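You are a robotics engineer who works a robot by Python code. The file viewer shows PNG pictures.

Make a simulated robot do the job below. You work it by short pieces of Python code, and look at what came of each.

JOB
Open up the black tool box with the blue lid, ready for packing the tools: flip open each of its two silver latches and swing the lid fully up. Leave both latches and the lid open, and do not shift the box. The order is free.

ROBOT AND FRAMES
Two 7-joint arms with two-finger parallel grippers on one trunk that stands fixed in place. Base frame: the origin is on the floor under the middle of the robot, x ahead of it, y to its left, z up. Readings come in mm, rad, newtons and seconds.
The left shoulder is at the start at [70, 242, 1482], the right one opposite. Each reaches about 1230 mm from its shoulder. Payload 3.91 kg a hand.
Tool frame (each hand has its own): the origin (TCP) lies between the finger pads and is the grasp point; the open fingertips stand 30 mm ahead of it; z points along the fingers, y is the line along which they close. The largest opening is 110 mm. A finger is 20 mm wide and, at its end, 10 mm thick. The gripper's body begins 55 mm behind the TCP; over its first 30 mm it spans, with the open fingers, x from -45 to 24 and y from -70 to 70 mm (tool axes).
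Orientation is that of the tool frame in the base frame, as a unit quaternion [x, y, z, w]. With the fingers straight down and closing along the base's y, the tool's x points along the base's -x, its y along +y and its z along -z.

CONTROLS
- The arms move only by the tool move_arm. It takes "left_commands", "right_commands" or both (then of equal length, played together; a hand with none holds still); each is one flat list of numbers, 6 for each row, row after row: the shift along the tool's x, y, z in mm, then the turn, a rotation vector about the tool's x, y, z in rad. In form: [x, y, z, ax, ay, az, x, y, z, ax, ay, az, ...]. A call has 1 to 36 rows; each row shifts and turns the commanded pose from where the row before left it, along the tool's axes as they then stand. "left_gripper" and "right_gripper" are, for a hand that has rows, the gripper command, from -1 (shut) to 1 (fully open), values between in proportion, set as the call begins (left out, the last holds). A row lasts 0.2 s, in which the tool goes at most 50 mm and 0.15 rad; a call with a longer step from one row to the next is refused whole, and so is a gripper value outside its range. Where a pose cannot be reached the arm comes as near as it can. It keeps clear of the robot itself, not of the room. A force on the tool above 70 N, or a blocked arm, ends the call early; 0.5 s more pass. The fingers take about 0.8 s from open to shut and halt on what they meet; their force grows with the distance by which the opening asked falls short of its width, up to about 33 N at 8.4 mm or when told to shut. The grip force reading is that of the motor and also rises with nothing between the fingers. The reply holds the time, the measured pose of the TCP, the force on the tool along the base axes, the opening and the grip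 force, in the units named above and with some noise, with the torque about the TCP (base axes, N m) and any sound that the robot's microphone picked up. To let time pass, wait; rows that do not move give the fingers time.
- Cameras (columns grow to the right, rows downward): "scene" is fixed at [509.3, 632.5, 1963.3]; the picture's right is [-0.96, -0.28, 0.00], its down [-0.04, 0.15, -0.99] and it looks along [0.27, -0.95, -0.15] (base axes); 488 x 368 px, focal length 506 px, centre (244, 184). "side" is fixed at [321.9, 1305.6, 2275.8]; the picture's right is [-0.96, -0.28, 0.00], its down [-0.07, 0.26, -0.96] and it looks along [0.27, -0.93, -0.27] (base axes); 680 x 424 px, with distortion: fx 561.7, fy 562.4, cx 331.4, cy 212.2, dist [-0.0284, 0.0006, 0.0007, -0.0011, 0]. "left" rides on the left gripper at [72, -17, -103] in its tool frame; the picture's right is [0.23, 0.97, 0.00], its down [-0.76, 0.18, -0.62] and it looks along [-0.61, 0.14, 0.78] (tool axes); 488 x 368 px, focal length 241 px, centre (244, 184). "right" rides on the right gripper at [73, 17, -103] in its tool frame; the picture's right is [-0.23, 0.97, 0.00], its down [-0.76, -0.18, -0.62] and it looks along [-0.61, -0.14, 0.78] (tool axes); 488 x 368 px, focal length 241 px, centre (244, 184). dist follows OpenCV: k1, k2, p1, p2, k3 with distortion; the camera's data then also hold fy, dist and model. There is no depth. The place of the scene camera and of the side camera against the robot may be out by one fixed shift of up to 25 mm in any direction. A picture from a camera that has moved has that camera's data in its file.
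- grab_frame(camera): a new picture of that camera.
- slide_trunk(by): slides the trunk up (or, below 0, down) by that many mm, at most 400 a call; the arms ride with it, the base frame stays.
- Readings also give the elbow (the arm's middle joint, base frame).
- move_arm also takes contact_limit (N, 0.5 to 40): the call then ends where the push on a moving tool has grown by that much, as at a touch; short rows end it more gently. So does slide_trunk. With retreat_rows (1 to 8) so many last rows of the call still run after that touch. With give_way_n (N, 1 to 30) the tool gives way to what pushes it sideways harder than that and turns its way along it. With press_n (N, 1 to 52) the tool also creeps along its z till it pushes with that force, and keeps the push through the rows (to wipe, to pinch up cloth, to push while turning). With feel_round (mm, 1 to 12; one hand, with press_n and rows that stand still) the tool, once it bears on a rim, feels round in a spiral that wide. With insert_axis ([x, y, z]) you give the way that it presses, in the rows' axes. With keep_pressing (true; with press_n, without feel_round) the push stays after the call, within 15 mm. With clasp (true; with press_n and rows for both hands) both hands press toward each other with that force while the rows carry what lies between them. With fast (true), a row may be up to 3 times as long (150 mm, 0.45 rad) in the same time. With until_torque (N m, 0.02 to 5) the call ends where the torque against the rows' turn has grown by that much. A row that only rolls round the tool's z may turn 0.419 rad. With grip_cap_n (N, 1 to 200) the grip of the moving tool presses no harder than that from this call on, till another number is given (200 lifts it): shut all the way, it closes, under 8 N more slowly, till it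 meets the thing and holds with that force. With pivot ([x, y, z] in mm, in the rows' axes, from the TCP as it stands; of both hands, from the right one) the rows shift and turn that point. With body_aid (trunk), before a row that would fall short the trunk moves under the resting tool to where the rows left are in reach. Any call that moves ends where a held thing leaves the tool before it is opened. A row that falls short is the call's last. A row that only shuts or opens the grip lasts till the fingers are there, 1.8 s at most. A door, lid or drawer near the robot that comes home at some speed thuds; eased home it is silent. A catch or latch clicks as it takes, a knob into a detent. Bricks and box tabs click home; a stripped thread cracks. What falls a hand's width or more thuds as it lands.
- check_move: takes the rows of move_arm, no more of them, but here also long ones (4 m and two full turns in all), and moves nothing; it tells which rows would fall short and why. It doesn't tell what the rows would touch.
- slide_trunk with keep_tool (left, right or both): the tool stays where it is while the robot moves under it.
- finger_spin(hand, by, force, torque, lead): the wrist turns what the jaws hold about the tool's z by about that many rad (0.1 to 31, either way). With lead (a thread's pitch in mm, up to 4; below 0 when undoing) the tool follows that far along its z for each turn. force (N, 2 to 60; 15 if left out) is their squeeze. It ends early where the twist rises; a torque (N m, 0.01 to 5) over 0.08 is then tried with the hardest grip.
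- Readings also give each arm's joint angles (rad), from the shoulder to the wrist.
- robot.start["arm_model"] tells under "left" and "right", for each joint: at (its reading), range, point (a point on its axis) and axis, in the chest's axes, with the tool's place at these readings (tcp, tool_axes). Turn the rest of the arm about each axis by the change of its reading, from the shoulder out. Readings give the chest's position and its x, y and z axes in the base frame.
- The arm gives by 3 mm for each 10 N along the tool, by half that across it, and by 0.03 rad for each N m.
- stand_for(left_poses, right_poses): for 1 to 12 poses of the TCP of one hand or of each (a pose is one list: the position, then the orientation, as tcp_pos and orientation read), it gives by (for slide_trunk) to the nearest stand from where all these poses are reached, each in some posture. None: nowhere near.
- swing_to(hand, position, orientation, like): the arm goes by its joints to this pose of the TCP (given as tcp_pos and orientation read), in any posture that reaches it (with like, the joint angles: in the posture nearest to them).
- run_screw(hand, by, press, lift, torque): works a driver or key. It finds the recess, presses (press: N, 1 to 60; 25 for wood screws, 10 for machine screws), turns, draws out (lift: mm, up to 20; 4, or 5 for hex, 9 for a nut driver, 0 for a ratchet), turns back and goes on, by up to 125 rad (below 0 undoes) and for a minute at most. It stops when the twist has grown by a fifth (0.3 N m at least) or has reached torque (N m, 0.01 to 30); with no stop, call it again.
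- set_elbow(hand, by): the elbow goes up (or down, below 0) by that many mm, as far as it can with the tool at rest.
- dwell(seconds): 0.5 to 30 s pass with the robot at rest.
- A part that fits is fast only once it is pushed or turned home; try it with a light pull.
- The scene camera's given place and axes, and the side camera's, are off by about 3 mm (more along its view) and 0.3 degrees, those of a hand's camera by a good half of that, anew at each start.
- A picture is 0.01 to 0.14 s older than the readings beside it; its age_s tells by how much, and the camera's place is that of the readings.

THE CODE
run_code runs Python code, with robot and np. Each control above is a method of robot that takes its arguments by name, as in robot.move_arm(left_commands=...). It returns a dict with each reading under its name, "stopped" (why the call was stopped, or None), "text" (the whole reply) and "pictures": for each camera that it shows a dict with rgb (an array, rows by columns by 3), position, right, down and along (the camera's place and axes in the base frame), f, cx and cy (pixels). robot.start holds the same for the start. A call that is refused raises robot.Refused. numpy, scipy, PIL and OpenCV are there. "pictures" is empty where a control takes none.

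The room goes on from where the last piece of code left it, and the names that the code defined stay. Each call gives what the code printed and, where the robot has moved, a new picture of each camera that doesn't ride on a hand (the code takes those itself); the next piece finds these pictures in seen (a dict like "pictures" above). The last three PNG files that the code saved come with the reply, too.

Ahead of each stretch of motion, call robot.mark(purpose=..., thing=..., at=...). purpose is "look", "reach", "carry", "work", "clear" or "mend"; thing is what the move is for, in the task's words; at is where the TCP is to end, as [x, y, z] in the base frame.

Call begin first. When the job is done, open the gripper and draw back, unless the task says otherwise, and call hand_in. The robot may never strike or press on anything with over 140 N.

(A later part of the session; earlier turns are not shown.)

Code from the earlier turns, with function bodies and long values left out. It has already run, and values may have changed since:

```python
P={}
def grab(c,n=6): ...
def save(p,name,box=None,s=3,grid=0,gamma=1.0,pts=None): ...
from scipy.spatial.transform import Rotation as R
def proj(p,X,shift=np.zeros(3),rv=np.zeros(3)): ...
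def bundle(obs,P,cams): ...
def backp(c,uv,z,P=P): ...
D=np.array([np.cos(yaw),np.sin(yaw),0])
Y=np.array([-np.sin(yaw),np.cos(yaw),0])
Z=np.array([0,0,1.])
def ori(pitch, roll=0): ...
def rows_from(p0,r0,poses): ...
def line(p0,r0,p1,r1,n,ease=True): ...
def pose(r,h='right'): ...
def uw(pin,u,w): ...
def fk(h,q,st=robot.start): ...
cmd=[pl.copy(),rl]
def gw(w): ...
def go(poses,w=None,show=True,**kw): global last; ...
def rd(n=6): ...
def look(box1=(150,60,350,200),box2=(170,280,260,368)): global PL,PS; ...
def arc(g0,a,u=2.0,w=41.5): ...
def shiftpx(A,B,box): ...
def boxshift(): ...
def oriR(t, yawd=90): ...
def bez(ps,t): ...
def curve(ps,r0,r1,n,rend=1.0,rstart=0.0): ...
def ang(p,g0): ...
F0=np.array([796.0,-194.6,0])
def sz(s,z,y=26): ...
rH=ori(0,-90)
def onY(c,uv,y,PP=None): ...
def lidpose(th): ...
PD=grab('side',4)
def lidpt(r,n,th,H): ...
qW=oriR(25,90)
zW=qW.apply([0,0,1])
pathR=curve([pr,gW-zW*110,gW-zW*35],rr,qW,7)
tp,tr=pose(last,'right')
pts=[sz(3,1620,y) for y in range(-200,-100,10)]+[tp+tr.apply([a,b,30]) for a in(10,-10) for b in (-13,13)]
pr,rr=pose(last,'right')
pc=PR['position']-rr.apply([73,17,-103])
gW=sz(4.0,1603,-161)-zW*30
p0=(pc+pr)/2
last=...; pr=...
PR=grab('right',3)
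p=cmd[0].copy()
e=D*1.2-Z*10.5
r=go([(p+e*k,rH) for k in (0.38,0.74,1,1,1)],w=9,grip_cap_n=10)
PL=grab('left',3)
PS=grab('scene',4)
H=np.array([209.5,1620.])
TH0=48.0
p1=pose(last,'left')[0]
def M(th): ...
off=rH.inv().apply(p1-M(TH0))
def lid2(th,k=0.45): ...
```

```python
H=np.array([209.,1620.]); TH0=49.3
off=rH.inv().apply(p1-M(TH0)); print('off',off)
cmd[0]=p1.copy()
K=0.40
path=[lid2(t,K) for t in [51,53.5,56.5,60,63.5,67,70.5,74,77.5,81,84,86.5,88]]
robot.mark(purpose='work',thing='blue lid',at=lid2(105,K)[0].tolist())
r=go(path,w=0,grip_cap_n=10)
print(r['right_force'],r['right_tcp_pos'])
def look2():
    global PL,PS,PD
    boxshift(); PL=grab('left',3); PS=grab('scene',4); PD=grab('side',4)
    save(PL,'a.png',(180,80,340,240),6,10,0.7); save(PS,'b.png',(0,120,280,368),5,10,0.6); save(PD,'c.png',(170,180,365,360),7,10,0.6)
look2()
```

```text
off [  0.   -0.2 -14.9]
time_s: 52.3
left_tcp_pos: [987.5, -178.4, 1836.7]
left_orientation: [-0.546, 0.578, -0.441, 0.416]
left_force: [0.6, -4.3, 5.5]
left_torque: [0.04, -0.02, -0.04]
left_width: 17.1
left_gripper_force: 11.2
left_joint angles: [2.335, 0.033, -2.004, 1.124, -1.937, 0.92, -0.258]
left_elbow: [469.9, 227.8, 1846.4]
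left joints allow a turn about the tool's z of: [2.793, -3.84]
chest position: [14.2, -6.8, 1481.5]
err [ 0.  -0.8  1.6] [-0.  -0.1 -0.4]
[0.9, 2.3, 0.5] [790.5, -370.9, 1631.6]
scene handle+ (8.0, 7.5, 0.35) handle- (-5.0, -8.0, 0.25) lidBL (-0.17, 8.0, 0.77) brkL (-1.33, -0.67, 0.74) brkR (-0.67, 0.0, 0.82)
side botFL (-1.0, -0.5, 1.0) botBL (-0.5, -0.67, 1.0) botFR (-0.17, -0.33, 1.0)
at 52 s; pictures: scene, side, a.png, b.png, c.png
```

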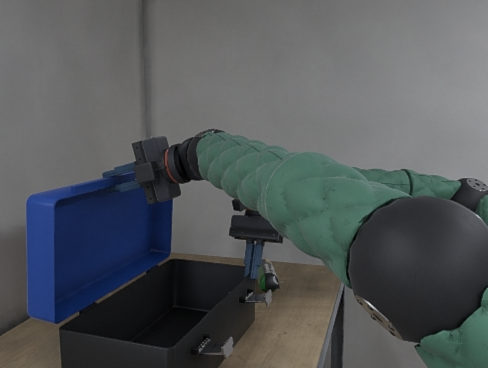

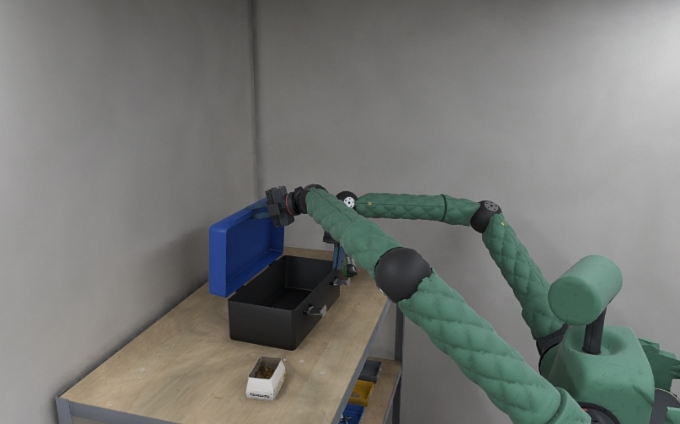

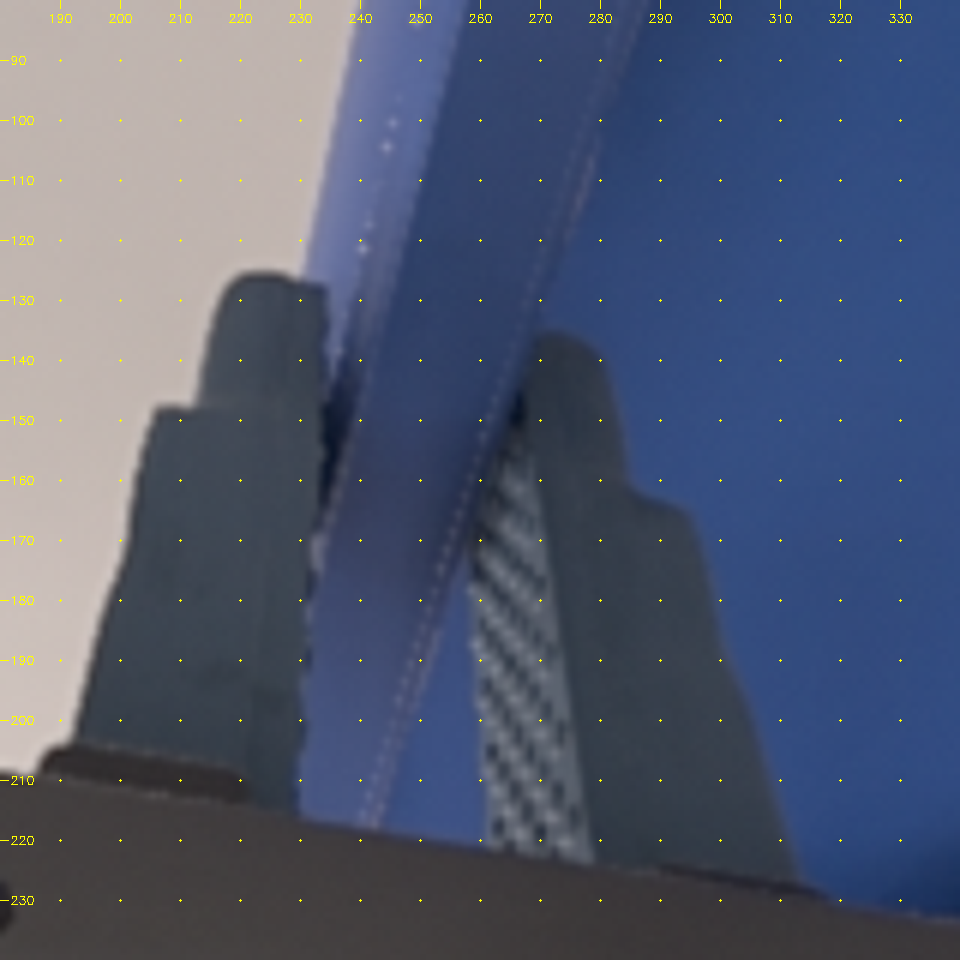

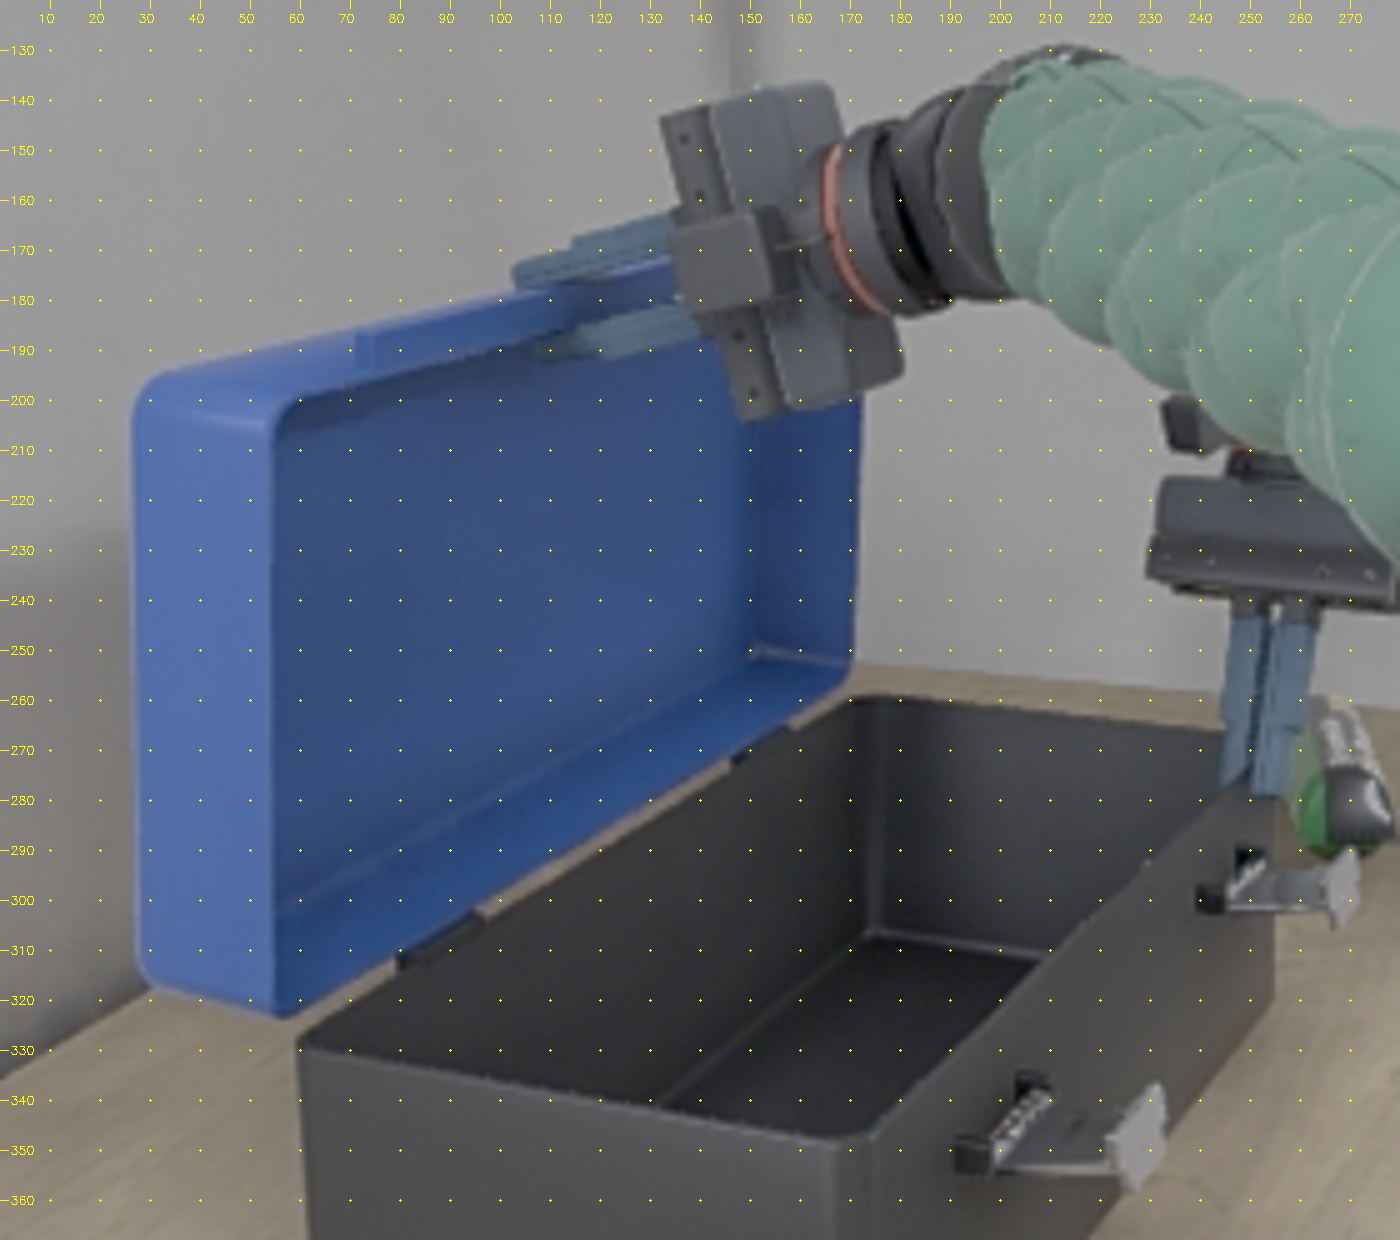

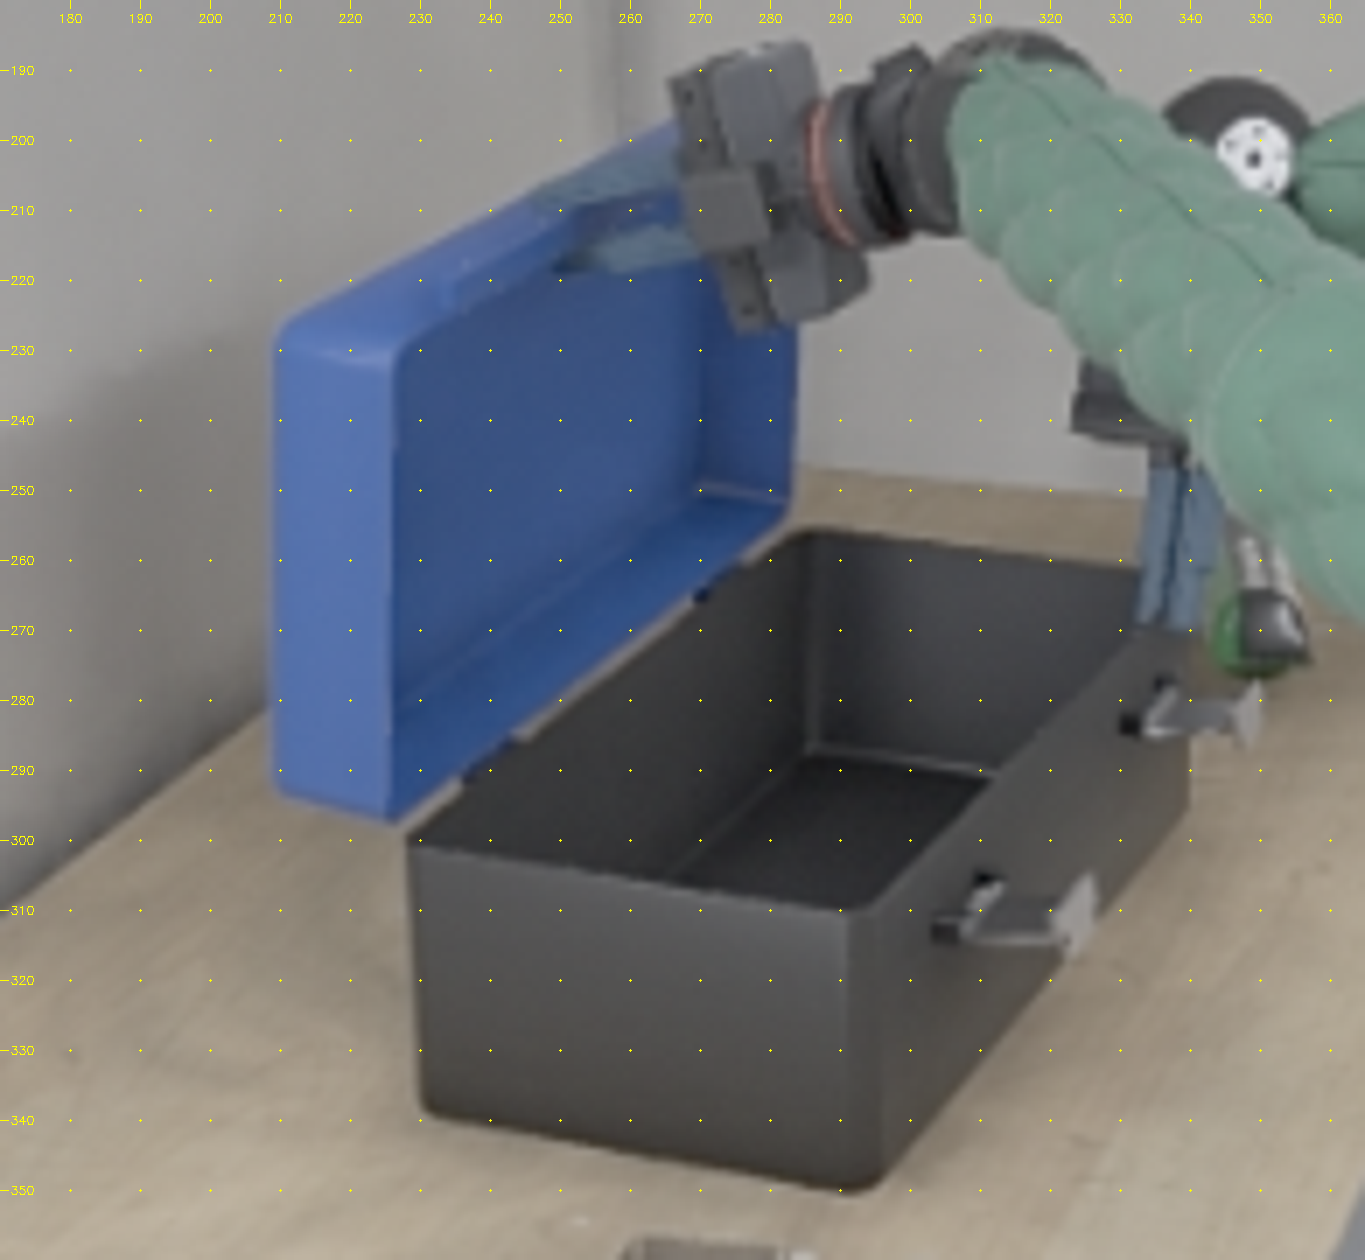

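```python
ths=[89,90.3,91.6,92.9,94.1,95.2]+list(95.2+0.7*np.arange(1,31))
def lid3(t):
    p,o=lid2(t,K); k=min(1,(t-88)/10); a=np.radians(t)
    return p+k*(0.7*(-D*np.cos(a)+Z*np.sin(a))-0.5*Y),o
path=[lid3(t) for t in ths]
r=go(path,contact_limit=6,grip_cap_n=5)
print(r['right_force'],r['right_tcp_pos'])
def thnow():
    p,o=pose(last,'left'); m=p-o.apply(off)-F0; return np.degrees(np.arctan2(m[2]-H[1],H[0]-m@D)),np.hypot(m[2]-H[1],H[0]-m@D)
print(thnow())
look2()
```

```text
time_s: 55.8
left_tcp_pos: [1034.1, -181.9, 1835.2]
left_orientation: [-0.562, 0.596, -0.418, 0.394]
left_force: [2.5, -2.4, 3.9]
left_torque: [0.0, -0.12, -0.03]
left_width: 17.2
left_gripper_force: 5.6
left_joint angles: [2.258, -0.028, -1.958, 0.916, -1.815, 0.923, -0.466]
left_elbow: [495.1, 191.5, 1812.8]
left joints allow a turn about the tool's z of: [2.443, -3.665]
chest position: [16.0, -6.9, 1480.7]
stopped in row 15 (left hand): the force on the tool changed by as much as was asked; the commanded pose now lies on the row's line, as far along as the tool got
err [-54.8   1.4  19.7] [-0.4 -6.8 -0.4]
[0.7, 2.6, -0.2] [790.4, -370.9, 1631.6]
(np.float64(101.32752233230798), np.float64(214.13766543043792))
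scene handle+ (8.0, 7.5, 0.34) handle- (-3.0, -8.0, 0.23) lidBL (-0.17, 8.0, 0.77) brkL (-1.33, -0.67, 0.76) brkR (-0.67, 0.0, 0.82)
side botFL (-1.0, -0.5, 1.0) botBL (-0.5, -0.67, 1.0) botFR (-0.17, -0.33, 1.0)
at 56 s; pictures: scene, side, a.png, b.png, c.png
```

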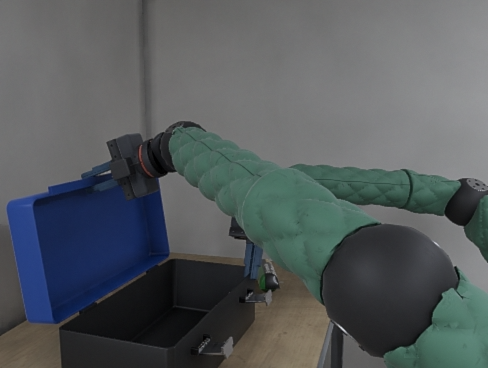

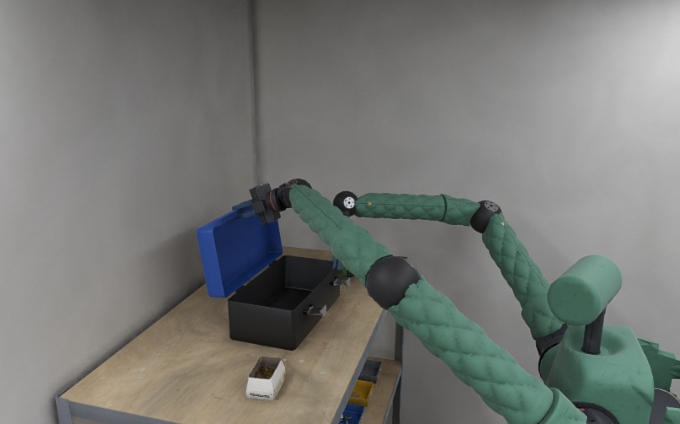

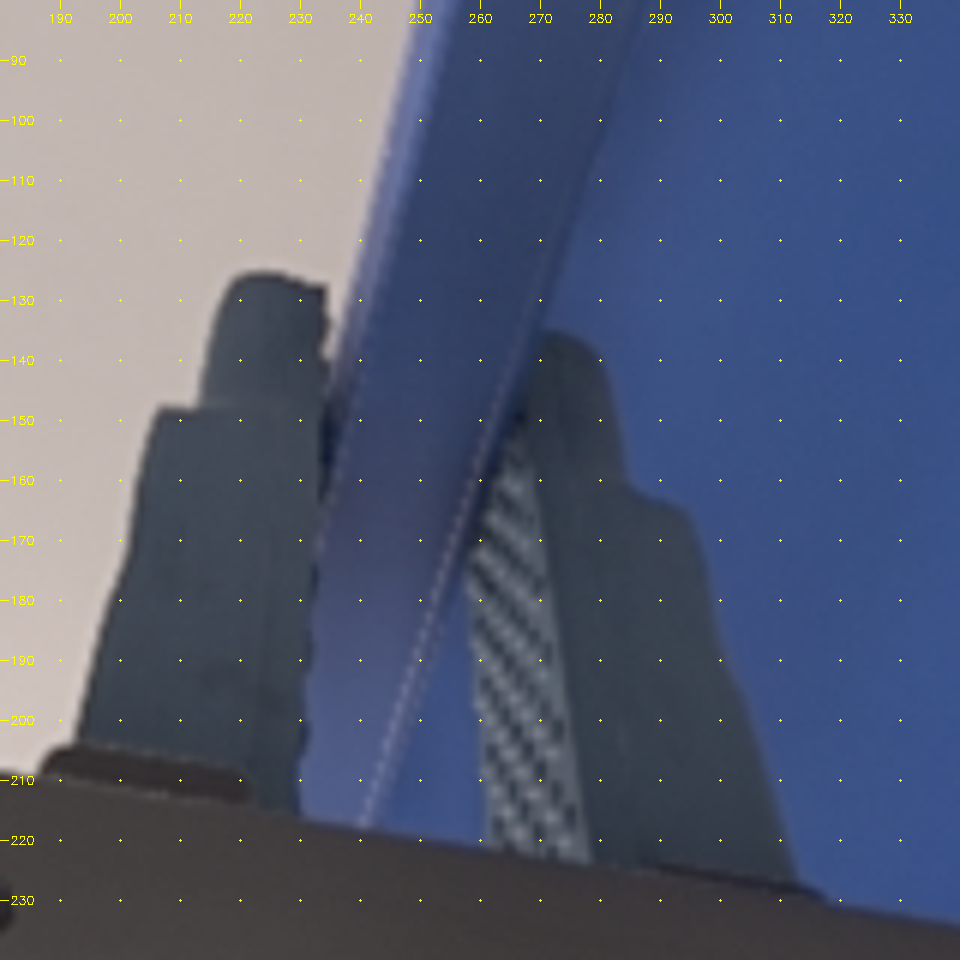

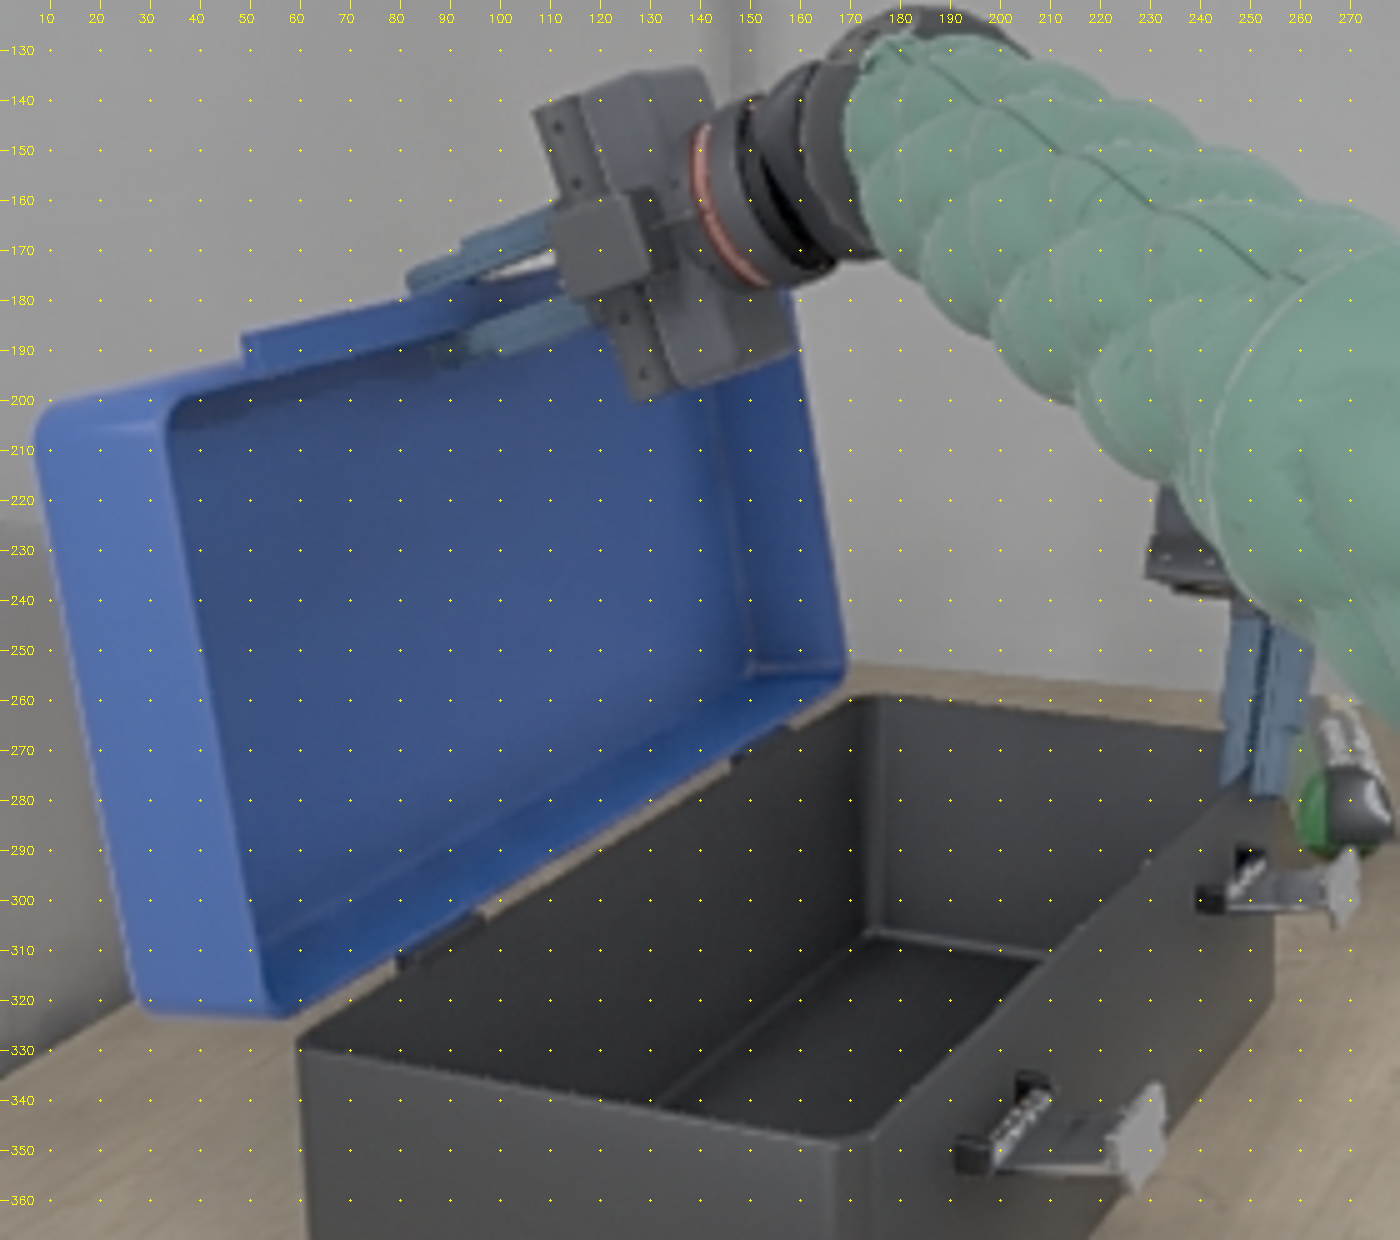

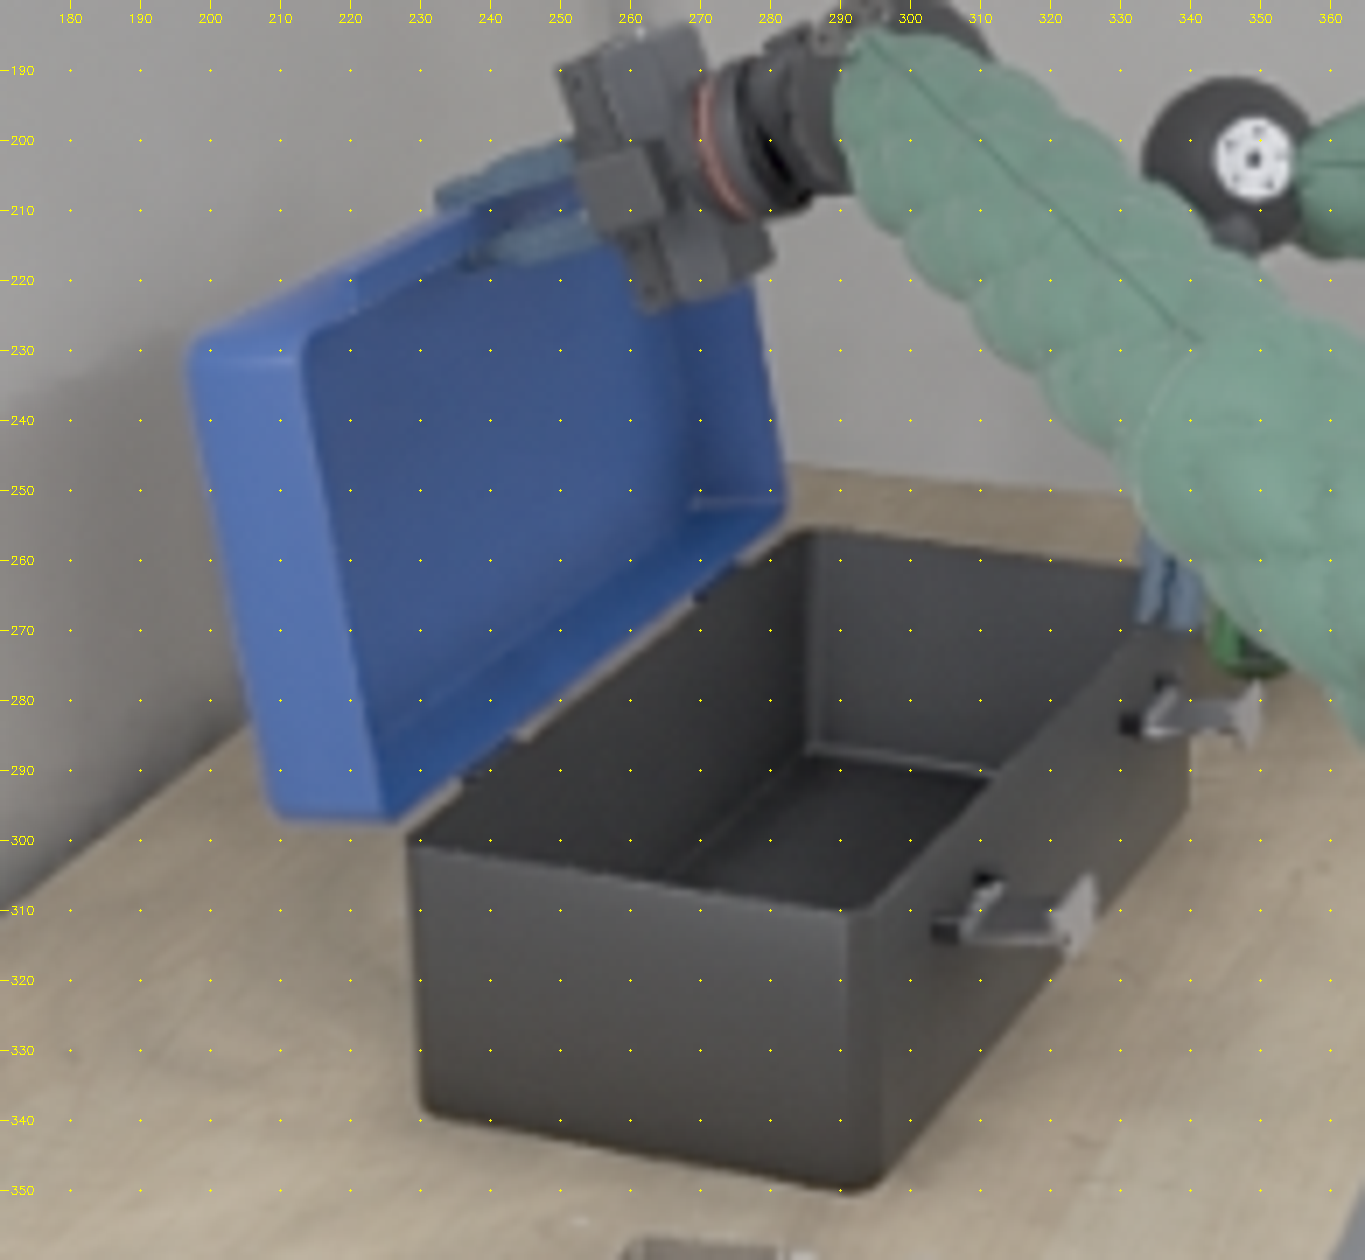

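```python
def onward(Hs,n,step,relief):
    p,o=pose(last,'left'); cmd[0],cmd[1]=p,o
    m=p-o.apply(off); h=sz(Hs,1620,(m-F0)@Y); out=[]
    for i in range(1,n+1):
        a=np.radians(step*i); v=R.from_rotvec(Y*a).apply(m-h); v=v*(1+relief*min(1,i/4)/np.linalg.norm(v))
        oo=R.from_rotvec(Y*a*K)*o; out.append((h+v+oo.apply(off),oo))
    return out
path=onward(213.5,24,0.7,0.3)
print(robot.check_move(left_commands=rows_from(cmd[0],cmd[1],path))['text'], path[-1][0])
r=go(path,contact_limit=6)
print(r['right_force'],r['right_tcp_pos'])
th,rad=thnow(); a=np.radians(th); F=np.array(r['left_force'])
print(th,rad,'tang',F@(D*np.sin(a)+Z*np.cos(a)),'rad',F@(-D*np.cos(a)+Z*np.sin(a)))
look2()
```

```text
every row is in reach [1093.9 -185.  1817.2]
time_s: 58.9
left_tcp_pos: [1059.2, -182.4, 1830.1]
left_orientation: [-0.575, 0.608, -0.398, 0.377]
left_force: [-0.6, 0.7, 2.2]
left_torque: [0.06, -0.05, -0.04]
left_width: 16.7
left_gripper_force: 5.3
left_joint angles: [2.203, -0.08, -1.918, 0.759, -1.735, 0.949, -0.614]
left_elbow: [507.7, 164.8, 1787.5]
left joints allow a turn about the tool's z of: [2.269, -3.665]
chest position: [15.0, -5.8, 1480.7]
stopped in row 13 (left hand): the force on the tool changed by as much as was asked; the commanded pose now lies on the row's line, as far along as the tool got
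err [-34.7   2.6  12.9] [-0.1 -3.1  0.2]
[-0.2, -0.6, -0.2] [790.4, -371.2, 1631.2]
108.13004554499554 214.65506434869522 tang -1.2880100827428538 rad 1.8931957679255662
scene handle+ (8.0, 7.5, 0.36) handle- (-3.0, -8.0, 0.24) lidBL (0.33, 8.0, 0.76) brkL (-0.5, -0.67, 0.76) brkR (-0.33, -0.17, 0.84)
side botFL (-0.5, -0.5, 1.0) botBL (-0.17, -0.5, 1.0) botFR (0.0, -0.33, 1.0)
at 59 s; pictures: scene, side, a.png, b.png, c.png
```

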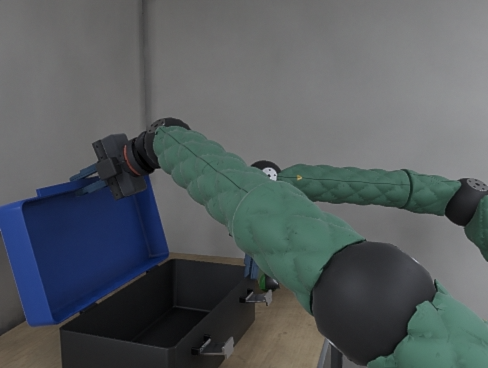

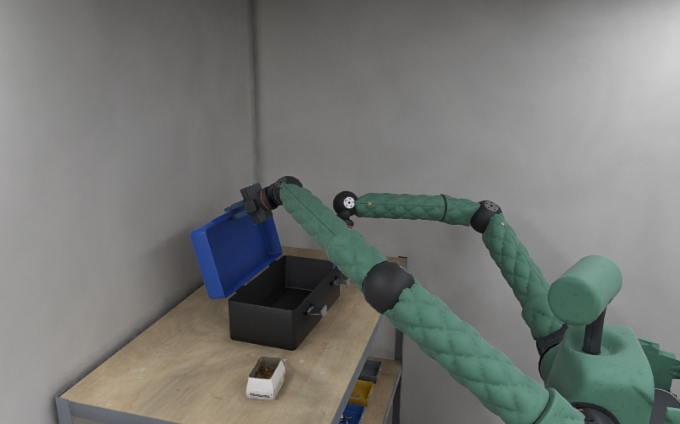

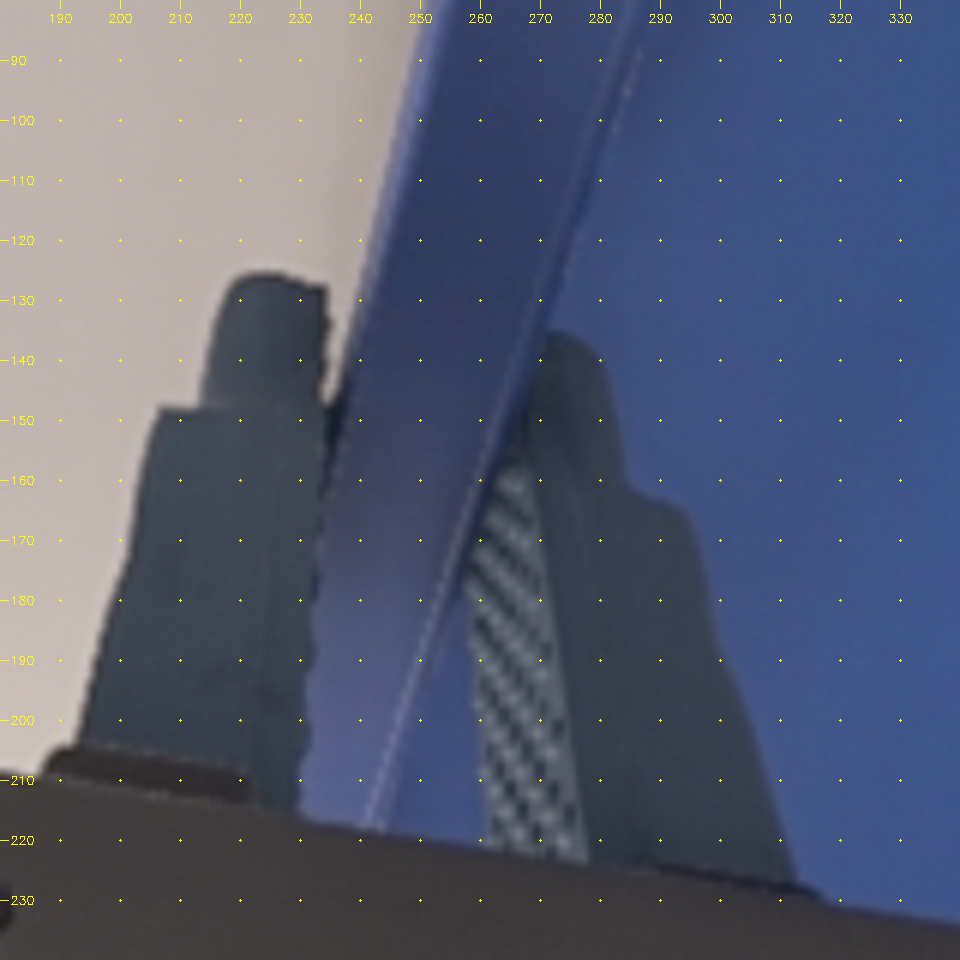

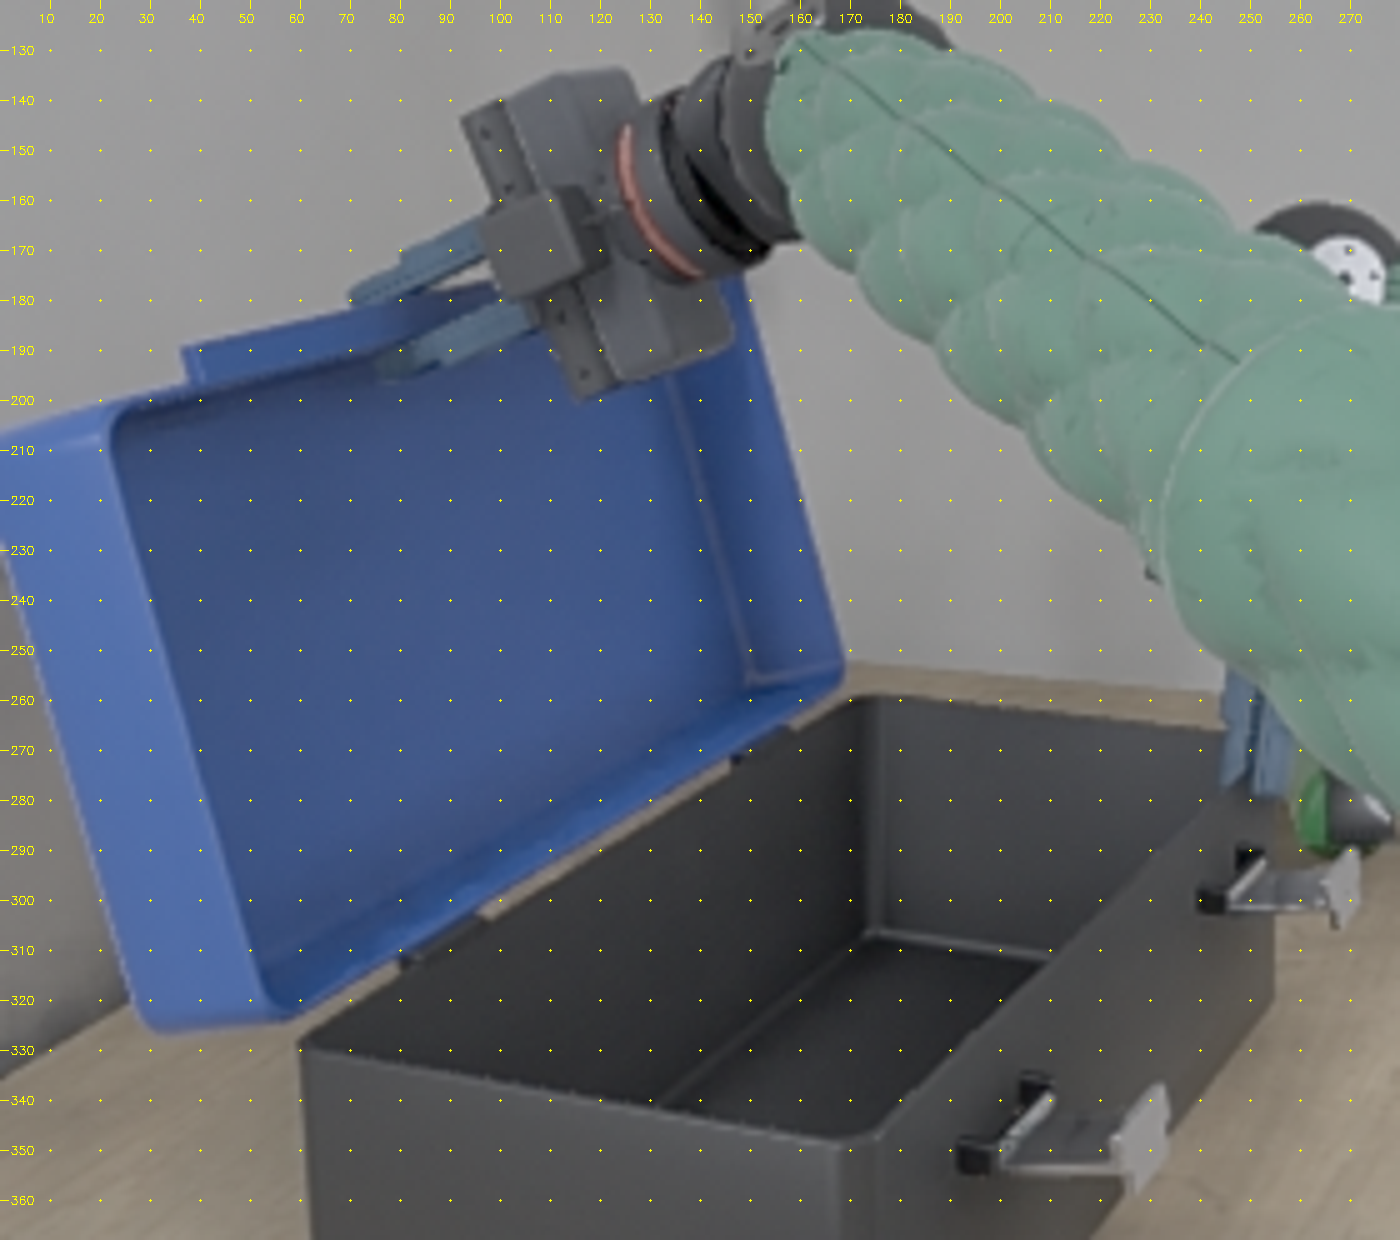

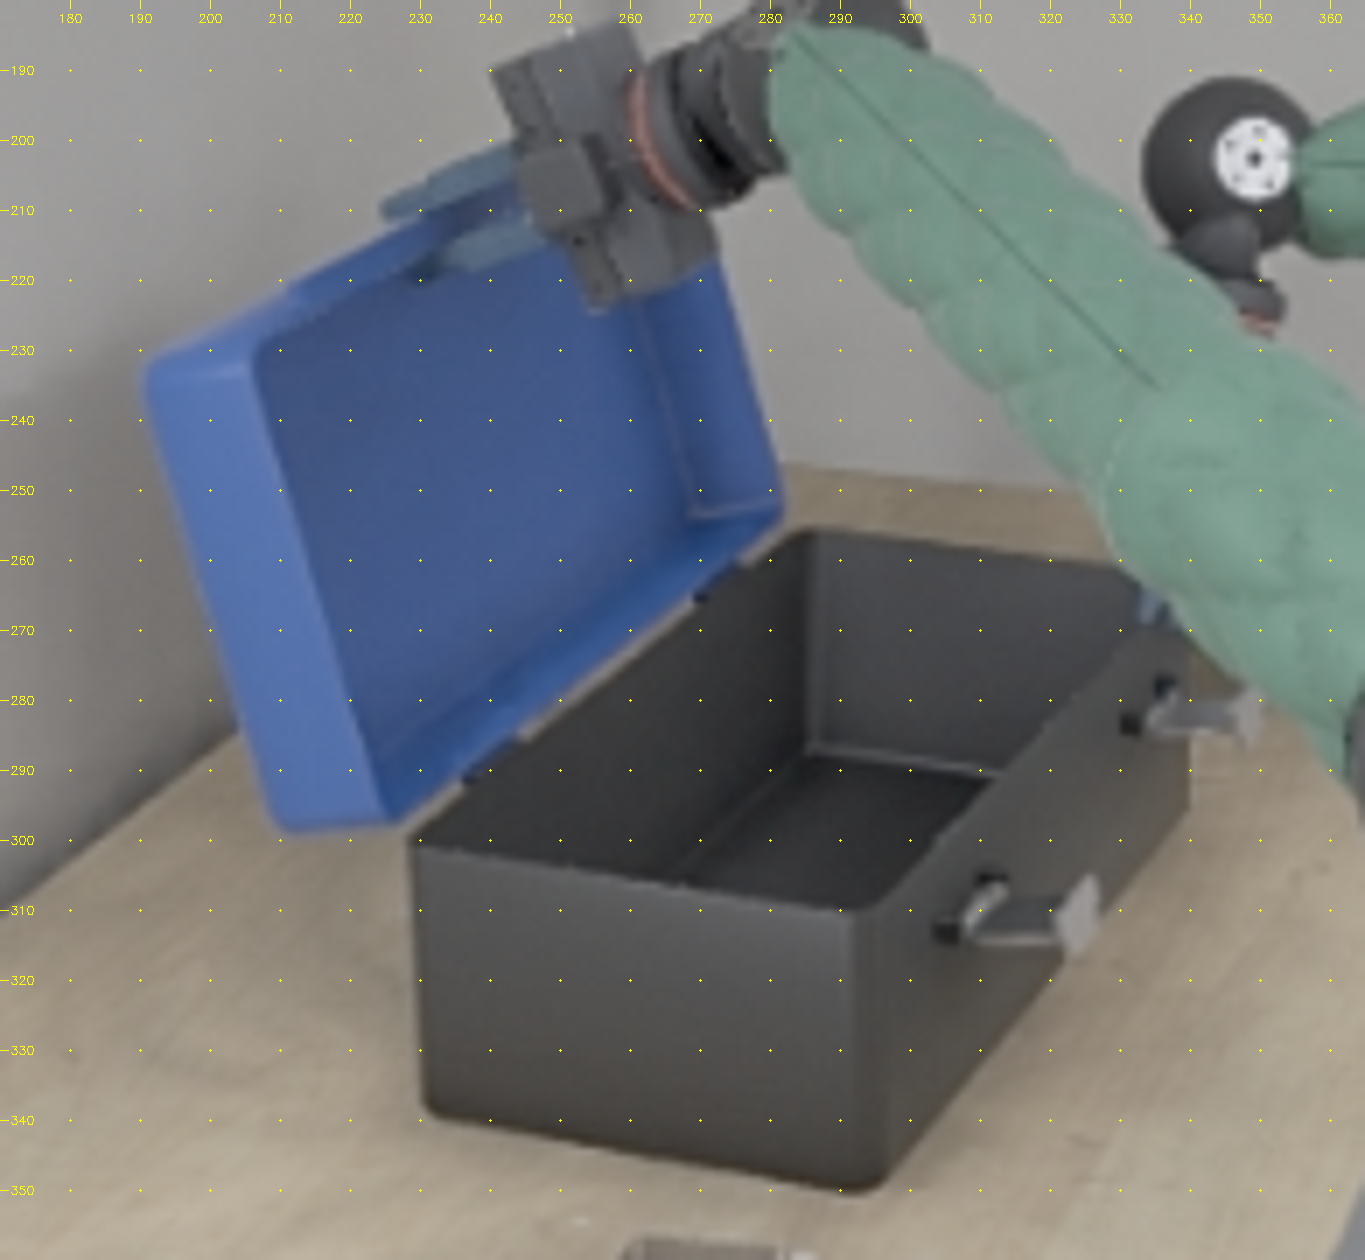

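```python
Sref=PS
p,o=pose(last,'left'); cmd[0],cmd[1]=p,o
zt=o.apply([0,0,1]); endL=np.array([850,-90,1880.])
robot.mark(purpose='clear',thing='blue lid',at=endL.tolist())
r=go([(p,o)],w=50,grip_cap_n=200)
S=grab('scene',3); sh=shiftpx(Sref,S,(15,183,55,225)); print('lid shift',sh)
pr,rr=pose(last,'right'); endR=np.array([710,-520,1765.])
pathL=curve([p,p-zt*110,endL],o,o,9); pathR=curve([pr,pr-zW*120,endR],rr,rr,9)
c=robot.check_move(left_commands=rows_from(p,o,pathL),right_commands=rows_from(pr,rr,pathR))['text']; print(c)
if abs(sh[0])<2 and r['left_width']>35 and 'every row' in c:
    robot.mark(purpose='clear',thing='tool box',at=endR.tolist())
    last=robot.move_arm(right_commands=[0.]*6,right_gripper=gw(36),grip_cap_n=200); print(last['right_width'],last['right_force'],last['stopped'])
    if last['right_width']>25:
        r=go(pathL,w=110,right_commands=rows_from(pr,rr,pathR))
        print(r['right_tcp_pos'],r['right_force'],r['right_width'])
boxshift(); PS=grab('scene',4); PD=grab('side',4); print('lid shift',shiftpx(Sref,PS,(15,183,55,225)))
print('screws',shiftpx(P['side'],PD,(244,354,288,402)),'bag',shiftpx(P['scene'],PS,(258,260,282,289)))
save(PS,'b.png',(0,150,300,368),5,0,0.6); save(PD,'c.png',(170,190,375,410),6,0,0.6)
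```

```text
time_s: 60.4
left_tcp_pos: [1057.8, -181.5, 1828.3]
left_orientation: [-0.578, 0.609, -0.395, 0.373]
left_force: [0.1, 0.4, -0.3]
left_mean force: [-0.11, 0.04, 0.72]
left_torque: [0.0, -0.01, 0.0]
left_width: 49.7
left_gripper_force: 0.0
left_joint angles: [2.203, -0.077, -1.915, 0.764, -1.73, 0.956, -0.616]
left_elbow: [509.3, 169.5, 1793.6]
left joints allow a turn about the tool's z of: [2.269, -3.665]
chest position: [15.4, -6.0, 1480.3]
err [-1.4  0.9 -1.8] [-0.1  0.7  0.1]
lid shift (0.0, 0.0, 1.0)
every row is in reach
36.0 [0.4, 0.9, 0.1] None
time_s: 64.2
left_tcp_pos: [847.2, -90.2, 1880.2]
left_orientation: [-0.577, 0.609, -0.395, 0.373]
left_force: [0.5, 0.2, -0.4]
left_torque: [0.0, 0.01, -0.02]
left_width: 110.0
left_gripper_force: 0.1
left_joint angles: [2.485, 0.269, -1.901, 1.463, -1.763, 1.112, -0.319]
left_elbow: [402.9, 351.0, 1894.9]
left joints allow a turn about the tool's z of: [2.618, -3.84]
chest position: [11.7, -4.9, 1481.3]
err [-2.8 -0.2  0.2] [-0.1  0.6  0. ]
[707.5, -519.7, 1767.6] [0.2, -0.3, -0.3] 36.0
scene handle+ (8.0, 7.5, 0.36) handle- (8.0, -8.0, 0.2) lidBL (0.5, 8.0, 0.76) brkL (-0.33, -0.67, 0.74) brkR (-0.33, 0.0, 0.84)
side botFL (-0.5, -0.5, 1.0) botBL (-0.17, -0.5, 1.0) botFR (0.0, -0.33, 1.0)
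lid shift (0.0, 0.0, 1.0)
screws (0.0, 0.0, 1.0) bag (0.0, 0.0, 0.99)
at 64 s; pictures: scene, side, b.png, c.png
```

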